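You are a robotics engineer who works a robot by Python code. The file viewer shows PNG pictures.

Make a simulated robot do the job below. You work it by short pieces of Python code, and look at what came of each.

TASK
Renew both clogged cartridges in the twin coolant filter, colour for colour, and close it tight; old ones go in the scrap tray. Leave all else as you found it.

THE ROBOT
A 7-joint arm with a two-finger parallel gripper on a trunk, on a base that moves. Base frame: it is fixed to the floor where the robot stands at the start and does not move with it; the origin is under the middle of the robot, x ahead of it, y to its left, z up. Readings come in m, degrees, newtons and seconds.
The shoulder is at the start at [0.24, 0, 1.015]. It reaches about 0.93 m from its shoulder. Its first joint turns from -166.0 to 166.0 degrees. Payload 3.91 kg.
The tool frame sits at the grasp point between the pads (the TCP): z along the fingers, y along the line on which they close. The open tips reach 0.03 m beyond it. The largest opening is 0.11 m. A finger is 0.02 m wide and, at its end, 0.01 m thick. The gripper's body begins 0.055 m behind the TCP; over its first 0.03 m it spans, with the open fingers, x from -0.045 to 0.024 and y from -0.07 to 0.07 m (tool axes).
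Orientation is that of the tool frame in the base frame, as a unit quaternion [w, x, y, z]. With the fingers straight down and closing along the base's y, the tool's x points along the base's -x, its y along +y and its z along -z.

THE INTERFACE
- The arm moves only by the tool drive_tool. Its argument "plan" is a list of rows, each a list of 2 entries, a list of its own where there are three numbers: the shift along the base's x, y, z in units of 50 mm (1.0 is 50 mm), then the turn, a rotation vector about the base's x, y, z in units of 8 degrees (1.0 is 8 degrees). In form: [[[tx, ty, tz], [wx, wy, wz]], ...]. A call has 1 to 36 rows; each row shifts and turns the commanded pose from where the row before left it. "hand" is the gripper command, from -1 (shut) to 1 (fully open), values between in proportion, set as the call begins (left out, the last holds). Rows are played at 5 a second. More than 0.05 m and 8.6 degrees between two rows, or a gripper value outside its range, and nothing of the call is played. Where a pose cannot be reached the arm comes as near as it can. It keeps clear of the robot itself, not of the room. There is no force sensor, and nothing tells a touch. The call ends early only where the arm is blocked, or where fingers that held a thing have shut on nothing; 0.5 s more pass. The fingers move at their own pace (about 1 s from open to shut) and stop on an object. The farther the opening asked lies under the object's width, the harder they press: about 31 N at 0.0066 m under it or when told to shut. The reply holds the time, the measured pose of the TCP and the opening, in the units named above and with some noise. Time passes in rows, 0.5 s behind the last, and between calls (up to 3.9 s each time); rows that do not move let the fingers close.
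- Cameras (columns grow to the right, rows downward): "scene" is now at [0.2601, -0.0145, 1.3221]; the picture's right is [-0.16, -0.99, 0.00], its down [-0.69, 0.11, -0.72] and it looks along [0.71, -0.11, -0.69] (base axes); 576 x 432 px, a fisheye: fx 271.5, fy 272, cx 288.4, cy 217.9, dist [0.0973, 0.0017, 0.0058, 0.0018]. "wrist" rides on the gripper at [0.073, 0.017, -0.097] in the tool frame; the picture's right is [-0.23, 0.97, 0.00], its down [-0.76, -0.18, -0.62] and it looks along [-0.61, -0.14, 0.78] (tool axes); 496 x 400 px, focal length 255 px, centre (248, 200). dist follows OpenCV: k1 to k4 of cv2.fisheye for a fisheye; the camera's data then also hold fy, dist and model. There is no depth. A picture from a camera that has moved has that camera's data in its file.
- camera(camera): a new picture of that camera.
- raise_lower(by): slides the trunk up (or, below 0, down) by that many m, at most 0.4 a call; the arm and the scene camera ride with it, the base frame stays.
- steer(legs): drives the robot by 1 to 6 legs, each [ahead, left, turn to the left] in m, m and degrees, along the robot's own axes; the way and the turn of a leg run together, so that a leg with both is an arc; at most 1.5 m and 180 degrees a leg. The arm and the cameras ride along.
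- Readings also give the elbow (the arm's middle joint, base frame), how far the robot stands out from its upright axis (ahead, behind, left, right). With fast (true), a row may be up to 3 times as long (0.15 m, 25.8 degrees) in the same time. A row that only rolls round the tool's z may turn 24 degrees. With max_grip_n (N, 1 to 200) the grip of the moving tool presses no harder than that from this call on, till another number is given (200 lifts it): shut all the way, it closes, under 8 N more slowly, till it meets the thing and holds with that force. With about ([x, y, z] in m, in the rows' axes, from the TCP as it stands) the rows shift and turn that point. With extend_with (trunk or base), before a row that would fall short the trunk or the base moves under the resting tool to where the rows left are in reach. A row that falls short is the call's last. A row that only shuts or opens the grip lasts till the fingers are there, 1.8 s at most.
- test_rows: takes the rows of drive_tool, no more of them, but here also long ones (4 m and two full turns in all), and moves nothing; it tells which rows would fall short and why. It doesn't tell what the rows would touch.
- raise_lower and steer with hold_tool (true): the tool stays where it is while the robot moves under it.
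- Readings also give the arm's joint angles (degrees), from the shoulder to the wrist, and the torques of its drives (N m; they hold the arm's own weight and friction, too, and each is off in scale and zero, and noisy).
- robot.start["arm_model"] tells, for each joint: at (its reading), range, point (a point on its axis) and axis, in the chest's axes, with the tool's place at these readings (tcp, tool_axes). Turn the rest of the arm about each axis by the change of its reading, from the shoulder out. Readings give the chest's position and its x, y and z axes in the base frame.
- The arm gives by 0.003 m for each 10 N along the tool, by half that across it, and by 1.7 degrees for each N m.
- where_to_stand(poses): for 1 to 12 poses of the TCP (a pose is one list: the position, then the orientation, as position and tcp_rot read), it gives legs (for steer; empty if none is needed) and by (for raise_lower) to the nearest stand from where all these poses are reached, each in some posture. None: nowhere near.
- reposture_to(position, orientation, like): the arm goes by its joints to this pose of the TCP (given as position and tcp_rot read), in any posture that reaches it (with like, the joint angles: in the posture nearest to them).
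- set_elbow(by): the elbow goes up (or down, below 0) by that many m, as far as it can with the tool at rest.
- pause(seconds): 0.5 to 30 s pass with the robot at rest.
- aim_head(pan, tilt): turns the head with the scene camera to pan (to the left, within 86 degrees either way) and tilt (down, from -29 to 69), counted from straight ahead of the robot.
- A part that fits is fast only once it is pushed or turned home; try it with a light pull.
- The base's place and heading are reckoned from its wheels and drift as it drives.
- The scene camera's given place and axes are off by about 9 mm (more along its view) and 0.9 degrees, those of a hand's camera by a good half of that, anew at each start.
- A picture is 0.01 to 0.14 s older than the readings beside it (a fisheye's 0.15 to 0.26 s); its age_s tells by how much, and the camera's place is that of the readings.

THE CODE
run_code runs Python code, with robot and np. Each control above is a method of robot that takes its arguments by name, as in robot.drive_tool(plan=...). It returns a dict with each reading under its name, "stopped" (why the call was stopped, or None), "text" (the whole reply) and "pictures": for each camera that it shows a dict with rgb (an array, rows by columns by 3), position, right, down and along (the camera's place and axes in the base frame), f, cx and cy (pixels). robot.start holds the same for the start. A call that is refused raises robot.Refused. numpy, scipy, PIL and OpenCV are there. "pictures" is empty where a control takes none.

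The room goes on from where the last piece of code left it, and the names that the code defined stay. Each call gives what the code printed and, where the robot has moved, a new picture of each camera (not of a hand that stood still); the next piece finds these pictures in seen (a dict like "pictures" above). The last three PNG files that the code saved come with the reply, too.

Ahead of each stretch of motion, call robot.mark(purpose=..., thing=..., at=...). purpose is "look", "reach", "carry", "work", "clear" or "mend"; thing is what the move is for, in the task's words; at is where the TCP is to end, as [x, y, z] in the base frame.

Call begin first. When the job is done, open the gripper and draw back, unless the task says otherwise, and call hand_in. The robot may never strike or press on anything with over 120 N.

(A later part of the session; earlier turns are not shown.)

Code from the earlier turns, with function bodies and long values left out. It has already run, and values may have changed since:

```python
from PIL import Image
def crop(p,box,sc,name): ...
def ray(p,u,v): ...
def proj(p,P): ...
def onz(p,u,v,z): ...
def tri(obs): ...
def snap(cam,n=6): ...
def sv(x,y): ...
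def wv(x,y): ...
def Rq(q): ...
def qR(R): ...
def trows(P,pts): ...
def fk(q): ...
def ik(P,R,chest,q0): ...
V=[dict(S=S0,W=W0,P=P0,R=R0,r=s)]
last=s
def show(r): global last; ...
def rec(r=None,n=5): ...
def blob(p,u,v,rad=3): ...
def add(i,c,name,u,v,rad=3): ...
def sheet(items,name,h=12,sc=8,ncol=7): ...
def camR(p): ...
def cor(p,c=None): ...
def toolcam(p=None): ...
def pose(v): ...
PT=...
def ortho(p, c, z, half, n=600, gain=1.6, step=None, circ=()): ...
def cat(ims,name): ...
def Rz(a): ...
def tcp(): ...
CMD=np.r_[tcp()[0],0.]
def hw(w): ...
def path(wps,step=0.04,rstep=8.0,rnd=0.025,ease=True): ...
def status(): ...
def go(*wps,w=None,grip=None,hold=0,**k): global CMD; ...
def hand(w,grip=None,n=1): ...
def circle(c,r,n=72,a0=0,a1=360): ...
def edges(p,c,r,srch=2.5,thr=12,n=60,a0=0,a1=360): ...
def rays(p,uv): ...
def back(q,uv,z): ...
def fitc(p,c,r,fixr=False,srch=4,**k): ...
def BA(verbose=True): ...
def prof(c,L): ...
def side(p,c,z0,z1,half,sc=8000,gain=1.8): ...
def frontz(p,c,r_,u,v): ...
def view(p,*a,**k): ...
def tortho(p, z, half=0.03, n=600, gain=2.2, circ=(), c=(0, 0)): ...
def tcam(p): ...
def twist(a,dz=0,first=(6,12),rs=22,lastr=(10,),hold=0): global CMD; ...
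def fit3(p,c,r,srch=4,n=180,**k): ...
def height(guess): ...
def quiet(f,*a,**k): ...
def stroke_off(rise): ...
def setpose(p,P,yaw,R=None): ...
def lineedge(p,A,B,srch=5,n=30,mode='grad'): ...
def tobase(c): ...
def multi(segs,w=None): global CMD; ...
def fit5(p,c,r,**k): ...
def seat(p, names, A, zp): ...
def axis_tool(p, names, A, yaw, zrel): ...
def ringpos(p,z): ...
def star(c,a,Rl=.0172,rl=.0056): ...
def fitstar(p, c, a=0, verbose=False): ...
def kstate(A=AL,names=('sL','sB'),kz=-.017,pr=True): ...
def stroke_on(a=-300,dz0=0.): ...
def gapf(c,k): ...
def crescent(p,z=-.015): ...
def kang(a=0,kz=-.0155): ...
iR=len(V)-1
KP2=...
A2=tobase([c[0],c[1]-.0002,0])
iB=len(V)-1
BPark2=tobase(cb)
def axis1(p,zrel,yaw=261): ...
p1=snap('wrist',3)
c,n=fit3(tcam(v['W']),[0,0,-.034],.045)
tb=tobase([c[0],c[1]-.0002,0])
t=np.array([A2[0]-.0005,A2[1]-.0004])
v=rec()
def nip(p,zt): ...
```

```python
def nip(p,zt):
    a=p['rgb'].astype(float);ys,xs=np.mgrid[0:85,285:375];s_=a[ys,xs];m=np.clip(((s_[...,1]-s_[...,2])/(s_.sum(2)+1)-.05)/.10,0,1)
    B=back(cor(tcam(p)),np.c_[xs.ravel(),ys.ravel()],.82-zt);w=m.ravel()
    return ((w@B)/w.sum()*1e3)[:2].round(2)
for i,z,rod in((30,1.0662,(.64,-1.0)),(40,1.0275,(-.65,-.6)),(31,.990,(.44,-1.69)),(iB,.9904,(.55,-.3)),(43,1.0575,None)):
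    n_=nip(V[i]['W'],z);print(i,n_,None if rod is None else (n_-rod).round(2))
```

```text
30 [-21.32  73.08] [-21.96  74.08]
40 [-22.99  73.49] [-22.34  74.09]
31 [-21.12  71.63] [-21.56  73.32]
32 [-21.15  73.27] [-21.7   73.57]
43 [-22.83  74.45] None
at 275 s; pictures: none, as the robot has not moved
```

```python
t=CMD[:3]+Rz(CMD[3])@[-.0002,.0005,0]
c0,_=ringpos(V[43]['W'],-.005)
go([*t[:2],1.052],[*t[:2],1.030],step=.004,ease=False,rnd=.001)
assert last['position'][2]<1.0335
go([*t[:2],1.007],step=.004,ease=False)
p2=snap('wrist',3);c,n=ringpos(p2,-.005);print(c0,c,n)
if np.linalg.norm(c-c0)<.0015:
    go([*t[:2],0.987],step=.004,ease=False)
v=rec();print(fit3(tcam(v['W']),[0,0,-.034],.045),nip(v['W'],.9904))
cat([tortho(p2,-.0045,.02,450,gain=1.4,circ=[.0138,.0052]),tortho(v['W'],-.0045,.02,450,gain=1.4,circ=[.0138,.0052]),tortho(V[iB]['W'],-.0045,.02,450,gain=1.4,circ=[.0138,.0052])],'a.png')
```

```text
stopped None | pos [0.7195, -0.133, 1.0323] rot [-0.001, 0.76, 0.65, -0.001] w 0.0295 
  q [-42.8, 108.0, 83.3, 116.8, 70.8, 87.7, -155.7] tq [-0.02, 17.22, -7.73, -1.87, -0.1, 0.03, -0.06] chest [0.2196, 0.001, 1.124] t 277.1
  cmd [  0.7192  -0.1329   1.03   261.    ] err mm [ 0.1 -0.3 -0. ] deg [0.01 0.14 0.  ]
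stopped None | pos [0.7193, -0.133, 1.0084] rot [-0.001, 0.76, 0.65, 0.0] w 0.0295 
  q [-42.5, 106.8, 85.9, 117.9, 73.3, 85.7, -156.4] tq [0.25, 16.56, -7.33, -0.99, -0.48, 0.01, -0.09] chest [0.2197, 0.0011, 1.124] t 278.7
  cmd [  0.7192  -0.1329   1.007  261.    ] err mm [0.8 1.1 0.9] deg [ 0.05  0.04 -0.06]
[-0.00276479  0.00018452 -0.00240287] [-0.00276089  0.0001724  -0.00237887] 167
stopped None | pos [0.7203, -0.133, 0.9913] rot [-0.001, 0.761, 0.649, 0.003] w 0.0295 
  q [-42.1, 105.9, 88.2, 118.6, 75.3, 84.2, -156.9] tq [-0.3, 15.9, -6.31, -0.66, -0.44, 0.08, -0.11] chest [0.2194, 0.001, 1.1241] t 280.0
  cmd [  0.7192  -0.1329   0.987  261.    ] err mm [0.  0.2 3.7] deg [ 0.34 -0.16 -0.06]
view 44
(array([-0.00046785, -0.00021873, -0.03379078]), 136) [-22.21  74.03]
at 280 s; pictures: scene, wrist, a.png
```

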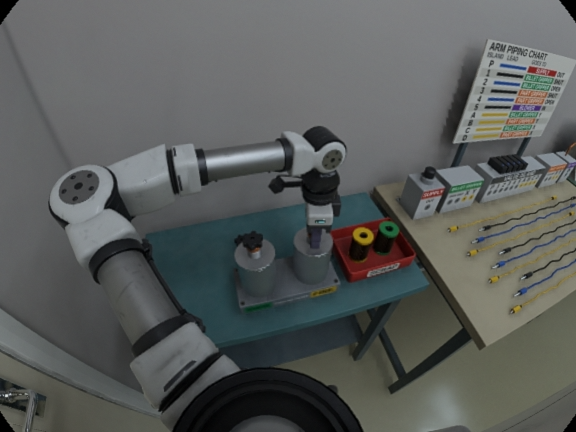

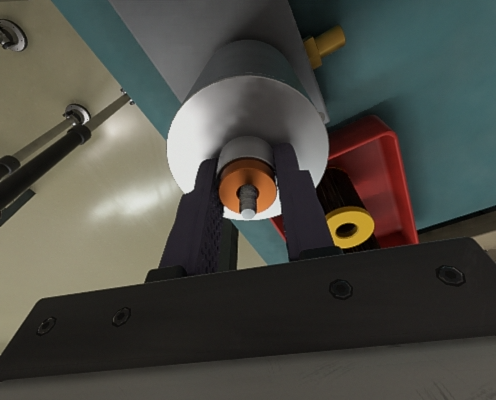

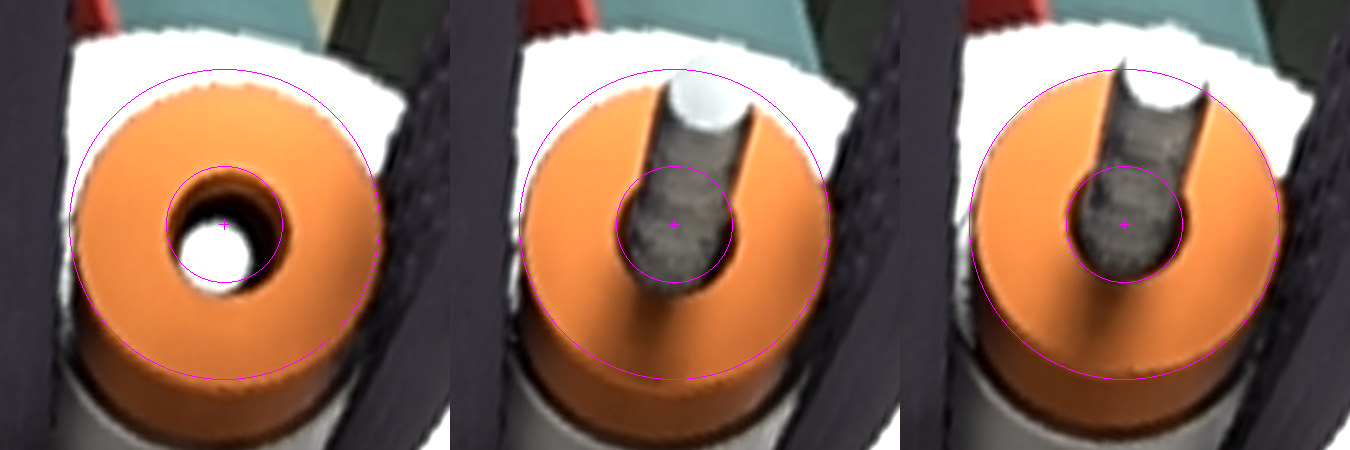

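```python
robot.mark(purpose='clear',thing='yellow (fine) filter bowl',at=[*CMD[:2],0.9895])
quiet(go,[*CMD[:2],0.9895],w=0.056,hold=2);assert last['grip_width']>.045
p1=snap('wrist',3);c,n=fit3(tcam(p1),[0,0,-.034],.045);print(tobase(c))
robot.mark(purpose='reach',thing='knob of the yellow (fine) filter bowl',at=[*KP2,0.832])
go([*CMD[:2],1.065],[.80,-.07,1.065],[*KP2,1.03],[*KP2,0.832],rnd=.04,step=.04)
v=rec();k,n=fitstar(tcam(v['W']),[0,0,-.017]);print(k,n);assert n>38
e=np.array([k[0]+(k[2]+.0183)*.3-.0014,k[1]+.0006,0]);print(e)
tb=CMD[:3]+Rz(261)@e
if np.linalg.norm(e)>.0008: quiet(go,tb,w=.047,hold=1)
quiet(hand,0);print(last['grip_width'])
t=np.array([.7190,-.1326])
robot.mark(purpose='carry',thing='knob of the yellow (fine) filter bowl',at=[*t,1.026])
go([*CMD[:2],1.04],[.80,-.07,1.075],[*t,1.075],[*t,1.044],rnd=.03,step=.04)
v=rec();k,n=fitstar(tcam(v['W']),[0,0,-.017]);c,m=fit3(tcam(v['W']),[0,0,-.088],.045);print(k,n,c,m,nip(v['W'],.9566-c[2])-[-22,74])
cat([tortho(v['W'],-.017,circ=[.0228,.0044]),tortho(V[28]['W'],-.017,circ=[.0228,.0044])],'a.png')
```

```text
[ 0.71983169 -0.13255411  0.95479576]
stopped None | pos [0.8721, 0.0444, 0.8334] rot [0.0, 0.76, 0.649, 0.001] w 0.0564 
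  q [-48.7, 88.8, 101.5, 89.2, 91.1, 78.5, -121.6] tq [0.05, 21.57, -6.82, 0.54, -0.07, 0.03, -0.09] chest [0.2187, -0.0007, 1.1259] t 284.0
  cmd [  0.872   0.045   0.832 261.   ] err mm [-0.1 -0.   1.2] deg [ 0.08  0.11 -0.11]
view 45
[ 0.00043434  0.00065834 -0.01859277  0.72844496] 50
[-0.00105349  0.00125834  0.        ]
0.0404
stopped None | pos [0.7199, -0.1358, 1.0458] rot [0.0, 0.76, 0.649, 0.001] w 0.0404 
  q [-42.8, 109.2, 82.0, 116.0, 69.3, 88.6, -155.3] tq [0.4, 15.44, -6.29, -1.81, -0.05, 0.02, -0.04] chest [0.2176, 0.0009, 1.1251] t 289.2
  cmd [  0.719   -0.1326   1.044  261.    ] err mm [ 0.7 -0.8  1.7] deg [ 0.06  0.04 -0.15]
view 46
[ 0.00211669 -0.00082682 -0.01952408  0.51728945] 51 [-0.0007243   0.00032955 -0.08931594] 121 [-0.76  0.79]
at 289 s; pictures: scene, wrist, a.png
```

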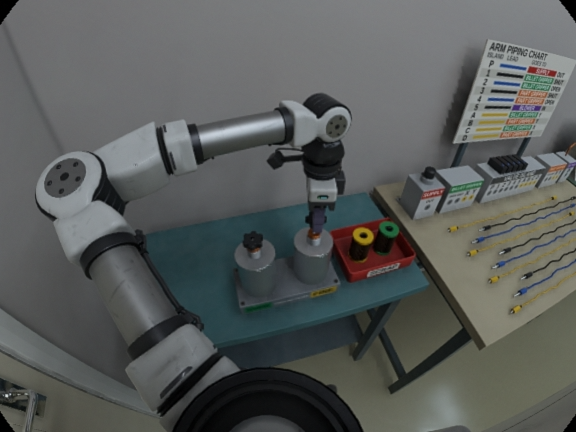

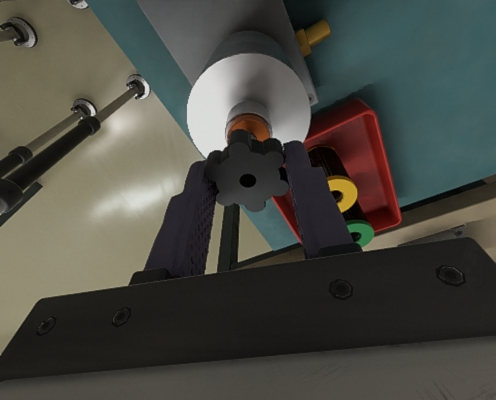

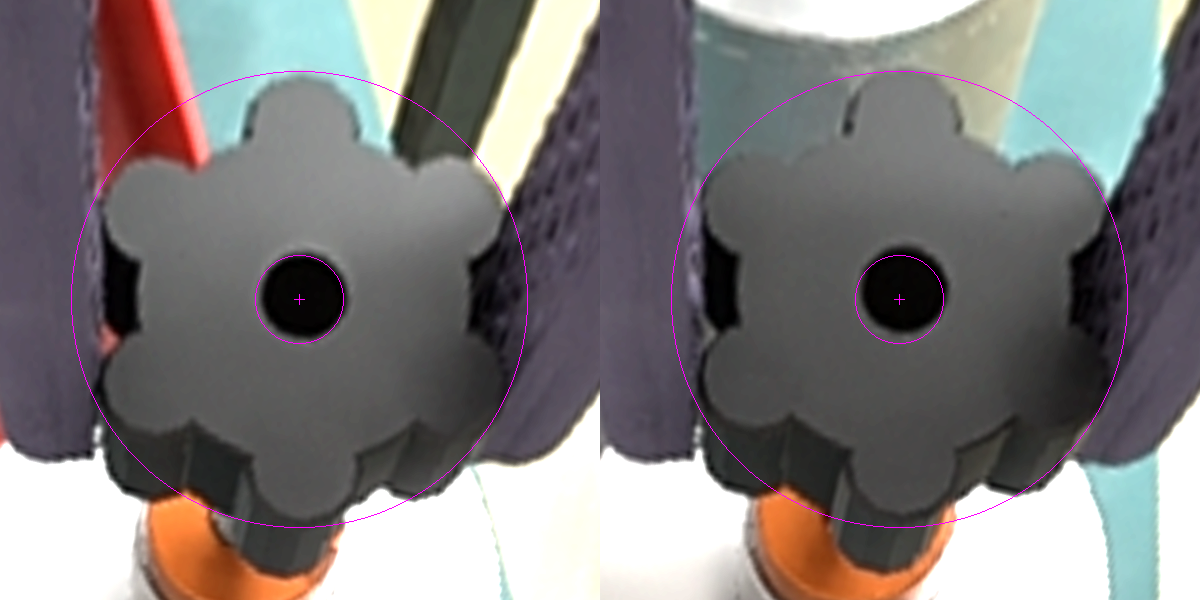

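```python
t=CMD[:3]+Rz(CMD[3])@[-.0011,.0009,0]
go([*t[:2],1.041],[*t[:2],1.0252],step=.0035,ease=False,rnd=.001)
c,k,p=kstate(kz=-.018);c1=c
assert k[2]-c[2]<.0545
robot.mark(purpose='work',thing='knob of the yellow (fine) filter bowl',at=[*t[:2],1.020])
quiet(twist,-300,dz=-.00104,first=(8,16),rs=23.9,lastr=(12,))
c,k,p=kstate(kz=-.018);print('descent',c[2]-c1[2])
if c[2]-c1[2]>.0005:
    for j in range(3):
        p=stroke_on()
        if last['grip_width']>.0415: break
    print(crescent(p))
cat([tortho(V[iR]['W'],-.015,.012,circ=[.0044],gain=3),tortho(p,-.015,.012,circ=[.0044],gain=3)],'a.png')
```

```text
stopped None | pos [0.7215, -0.1326, 1.0288] rot [-0.001, 0.76, 0.649, 0.001] w 0.0404 
  q [-42.8, 108.2, 84.1, 116.8, 71.1, 87.1, -155.4] tq [0.16, 14.44, -5.26, -1.5, 0.1, -0.08, -0.03] chest [0.2175, 0.0008, 1.1252] t 290.6
  cmd [  0.7201  -0.1317   1.0252 261.    ] err mm [ 0.3 -0.5  2.3] deg [ 0.1   0.19 -0.07]
  bowl [  0.89  -0.58 -71.43] 115 knob [  2.06  -0.79 -19.43   0.45] 53 gap 51.99 hand over cmd 2.43 w 0.0404 tq [0.1, -0.08, -0.03] yaw 261.0
  bowl [  0.27  -0.8  -70.1 ] 117 knob [  1.94  -0.78 -19.36  -0.12] 48 gap 50.74 hand over cmd 2.14 w 0.0404 tq [-0.66, -0.1, 0.0] yaw -39.0
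descent 0.0013269249004261574
  bowl [  0.78  -0.8  -68.69] 106 knob [  1.64  -0.65 -17.42   0.48] 54 gap 51.27 hand over cmd 0.73 w 0.0406 tq [-0.1, 0.06, -0.04] yaw 261.0
   start gap 52.58
  bowl [  0.08  -0.99 -67.5 ] 112 knob [  1.85  -0.73 -17.83   0.34] 50 gap 49.66 hand over cmd 0.58 w 0.0406 tq [-0.6, 0.09, 0.0] yaw -39.0
   end gap 52.33
  bowl [  1.12  -0.81 -67.82] 110 knob [  2.15  -0.75 -17.79   0.21] 51 gap 50.03 hand over cmd 0.9 w 0.0402 tq [-0.06, 0.03, -0.05] yaw 261.0
   start gap 51.6
  bowl [  0.47  -1.04 -66.64] 116 knob [  2.28  -0.76 -18.09   0.28] 47 gap 48.55 hand over cmd 0.76 w 0.0402 tq [-0.47, -0.13, -0.06] yaw -39.0
   end gap 51.28
  bowl [  0.6   -0.79 -66.15] 113 knob [  1.63  -0.71 -17.03  -0.1 ] 52 gap 49.11 hand over cmd 0.27 w 0.0402 tq [-0.21, 0.11, -0.02] yaw 261.0
   start gap 50.68
  bowl [  0.05  -1.04 -64.81] 109 knob [  1.48  -0.71 -16.98  -0.41] 45 gap 47.82 hand over cmd -0.03 w 0.0402 tq [-0.57, 0.09, 0.0] yaw -39.0
   end gap 49.99
(array([ 0.18, -0.44, -3.8 ,  1.2 ,  4.28]), np.float64(3.99), np.float64(1.38))
at 319 s; pictures: scene, wrist, a.png
```

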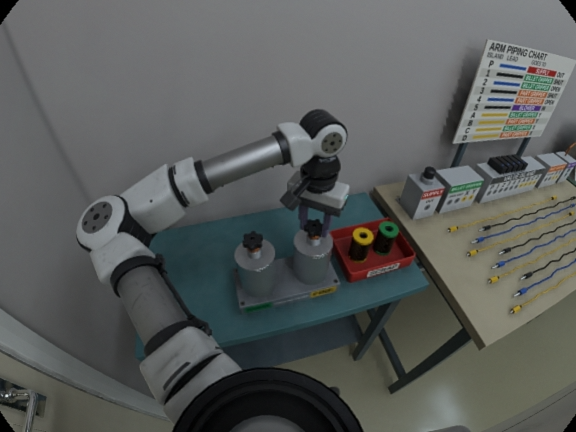

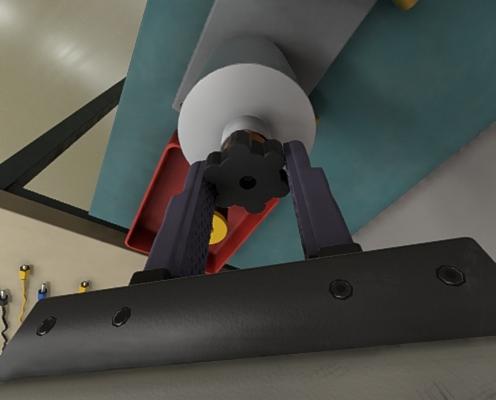

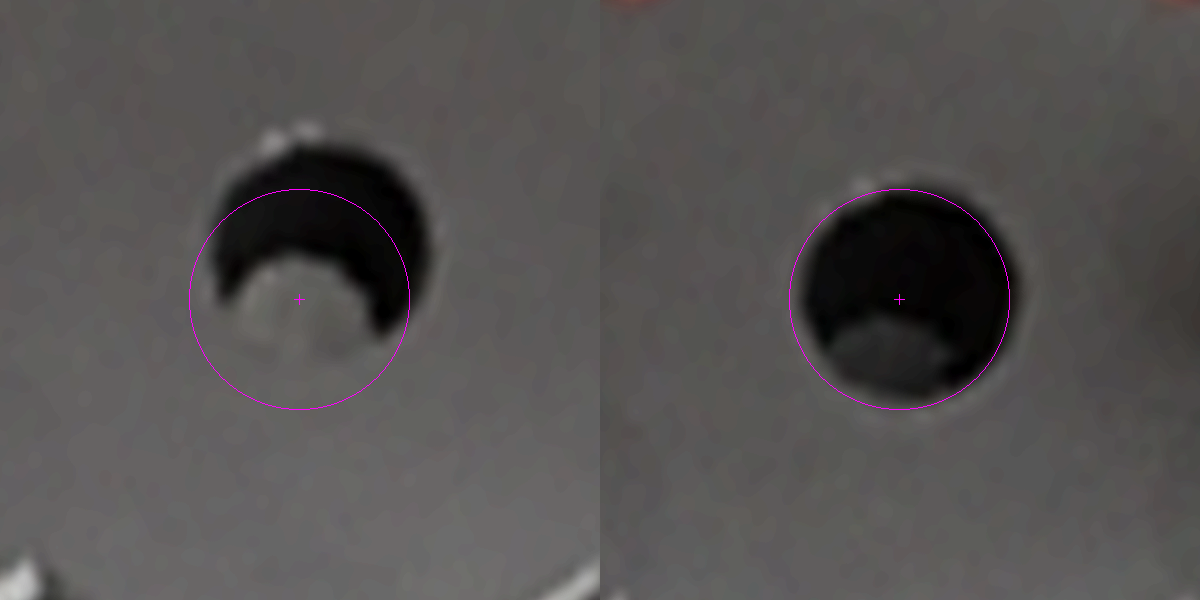

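```python
p=stroke_on(a=-250)
a=kang(kz=-.017)
step=22
while a<2.5 and CMD[3]>-50:
    quiet(go,[*CMD[:2],CMD[2]-step/360*.00125,CMD[3]-step],rstep=3.7 if step>10 else 2.5,ease=False);a=kang(kz=-.017);step=7.5
p=snap('wrist',6);print(crescent(p),last['joint angles'])
cat([tortho(V[iR]['W'],-.015,.03,circ=[.0044]),tortho(p,-.015,.03,circ=[.0044])],'a.png')
```

```text
bowl [  0.22  -0.69 -65.21] 110 knob [  1.61  -0.73 -17.5   -0.97] 54 gap 47.72 hand over cmd 0.38 w 0.0403 tq [-0.08, 0.07, -0.09] yaw 261.0
   start gap 49.82
  bowl [ -1.2   -0.75 -64.16] 116 knob [  0.7   -0.47 -16.59  -0.71] 48 gap 47.57 hand over cmd 0.2 w 0.0403 tq [-0.65, -0.24, 0.14] yaw 11.0
   end gap 50.45
yaw cmd 11.0 hand err 0.09 knob in hand -0.89 knob abs 10.2 48 w 0.0403 tq7 0.14
yaw cmd -11.0 hand err 1.11 knob in hand 0.34 knob abs -9.6 45 w 0.0406 tq7 0.52
yaw cmd -18.5 hand err 1.58 knob in hand 0.98 knob abs -15.9 47 w 0.0407 tq7 0.64
yaw cmd -26.0 hand err 1.3 knob in hand 4.9 knob abs -19.8 52 w 0.0414 tq7 0.6
(array([ 1.38, -0.42, -3.11,  0.96,  4.23]), np.float64(3.26), np.float64(1.83)) [-41.0, 95.6, 77.8, 117.4, 79.6, 98.2, 126.8]
at 331 s; pictures: scene, wrist, a.png
```

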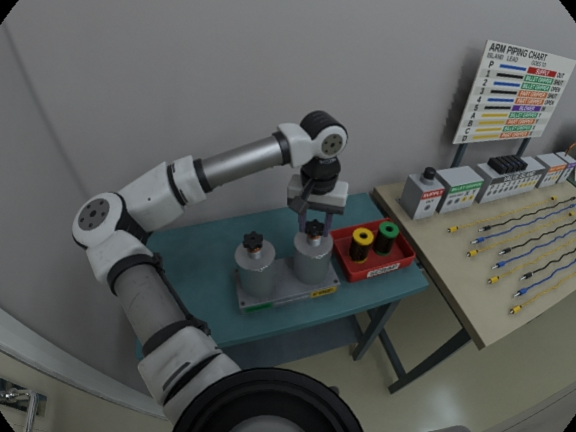

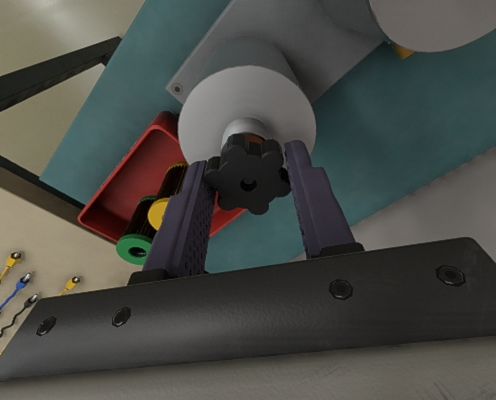

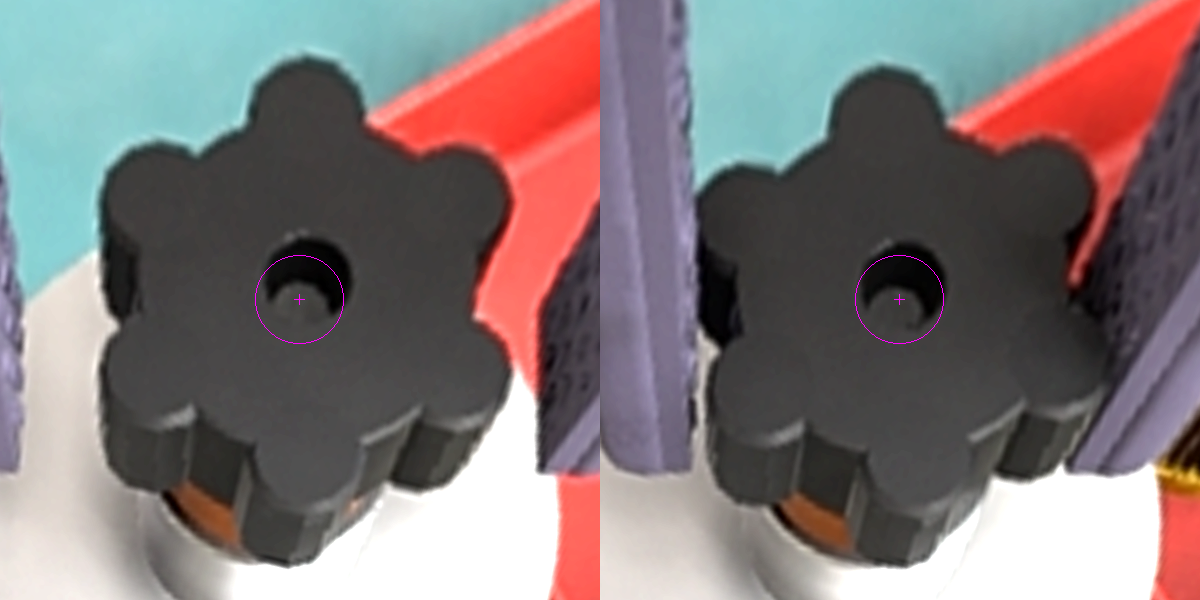

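```python
robot.mark(purpose='clear',thing='twin coolant filter',at=[0.66,-0.125,1.17])
quiet(hand,0.07);assert last['grip_width']>.06
go([*CMD[:2],1.10],[0.66,-0.125,1.17,0],w=0.11,rnd=.04)
v=rec()
cat([Image.fromarray(np.clip(V[i]['S']['rgb']*1.6,0,255).astype(np.uint8)).crop((225,205,345,320)).resize((720,690),Image.BICUBIC) for i in(2,-1)],'a.png')
view(v['S'],(120,170,576,370),3,'b.png',gain=1.5,grid=0)
for i in (2,-1):
    print([fitc(V[i]['S'],PT[n],.045,fixr=True,srch=2.5)[0].round(4) for n in('bL','bR')],[np.round(blob(V[i]['S'],*uv),1) for uv in((242,302.5),(335,280.5))])
```

```text
stopped None | pos [0.6598, -0.1235, 1.1719] rot [-0.001, 0.0, 1.0, 0.001] w 0.1096 
  q [-45.6, 112.5, 62.1, 115.8, 56.8, 102.9, 100.5] tq [0.63, 13.82, -5.19, -2.61, -0.03, -0.04, -0.08] chest [0.2173, 0.0001, 1.1248] t 333.5
  cmd [ 0.66  -0.125  1.17   0.   ] err mm [0.4 1.6 0.9] deg [ 0.09  0.12 -0.27]
view 47
[array([0.7065, 0.0037, 0.9568]), array([ 0.7201, -0.1311,  0.9569])] [array([242.4, 302.8]), array([335.1, 280.5])]
[array([0.706 , 0.0041, 0.9568]), array([ 0.7201, -0.1321,  0.9569])] [array([242.1, 302.7]), array([335.4, 280.3])]
at 333 s; pictures: scene, wrist, a.png, b.png
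```

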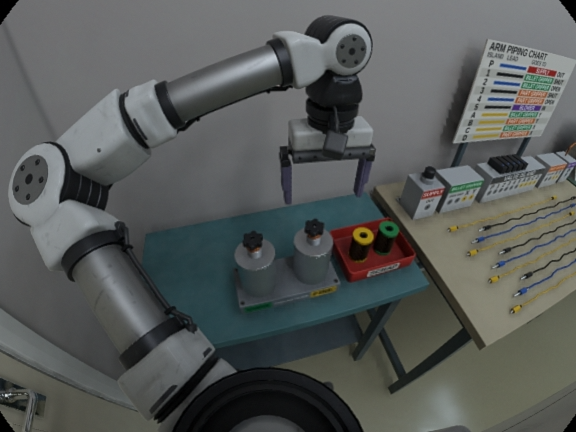

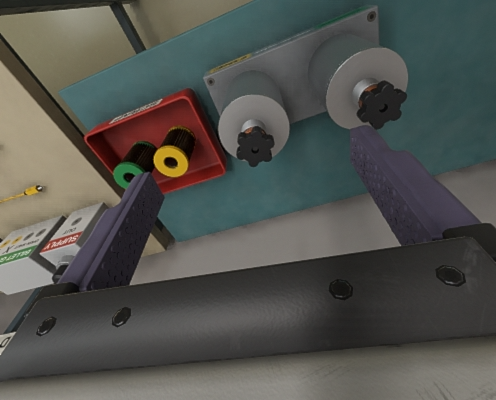

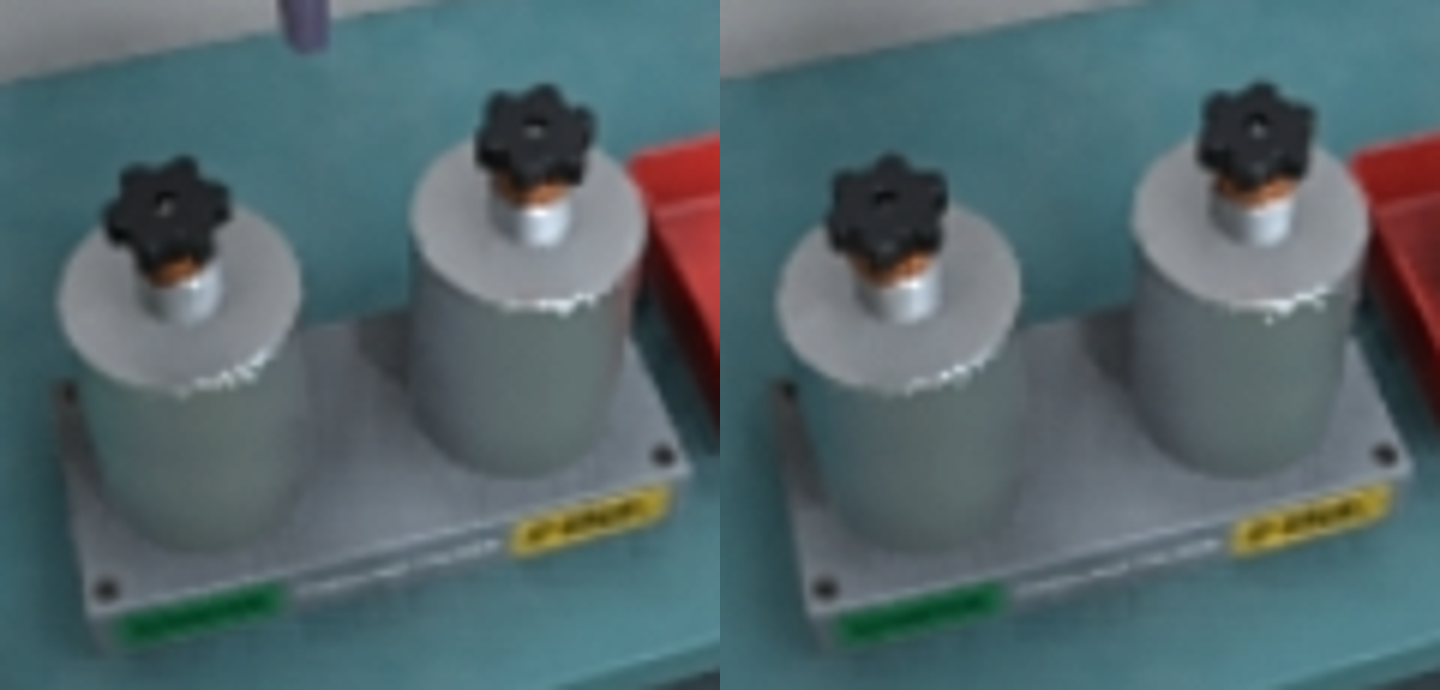

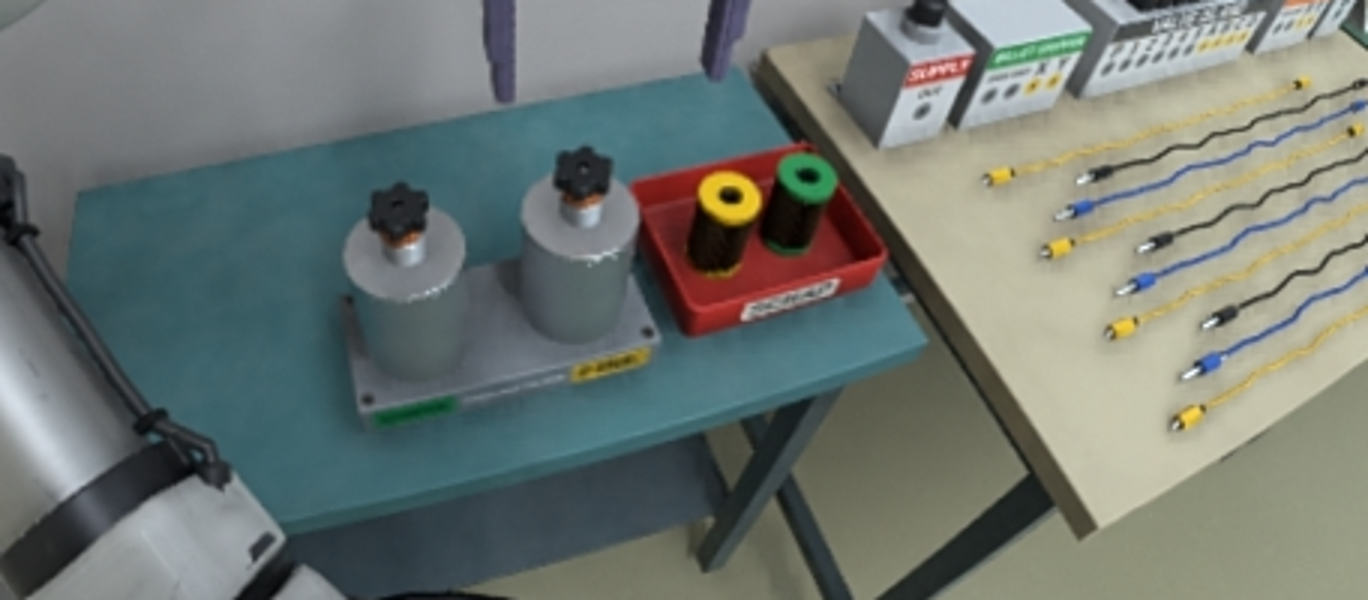

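Request:
hand_in()

```text
Handed in.
```

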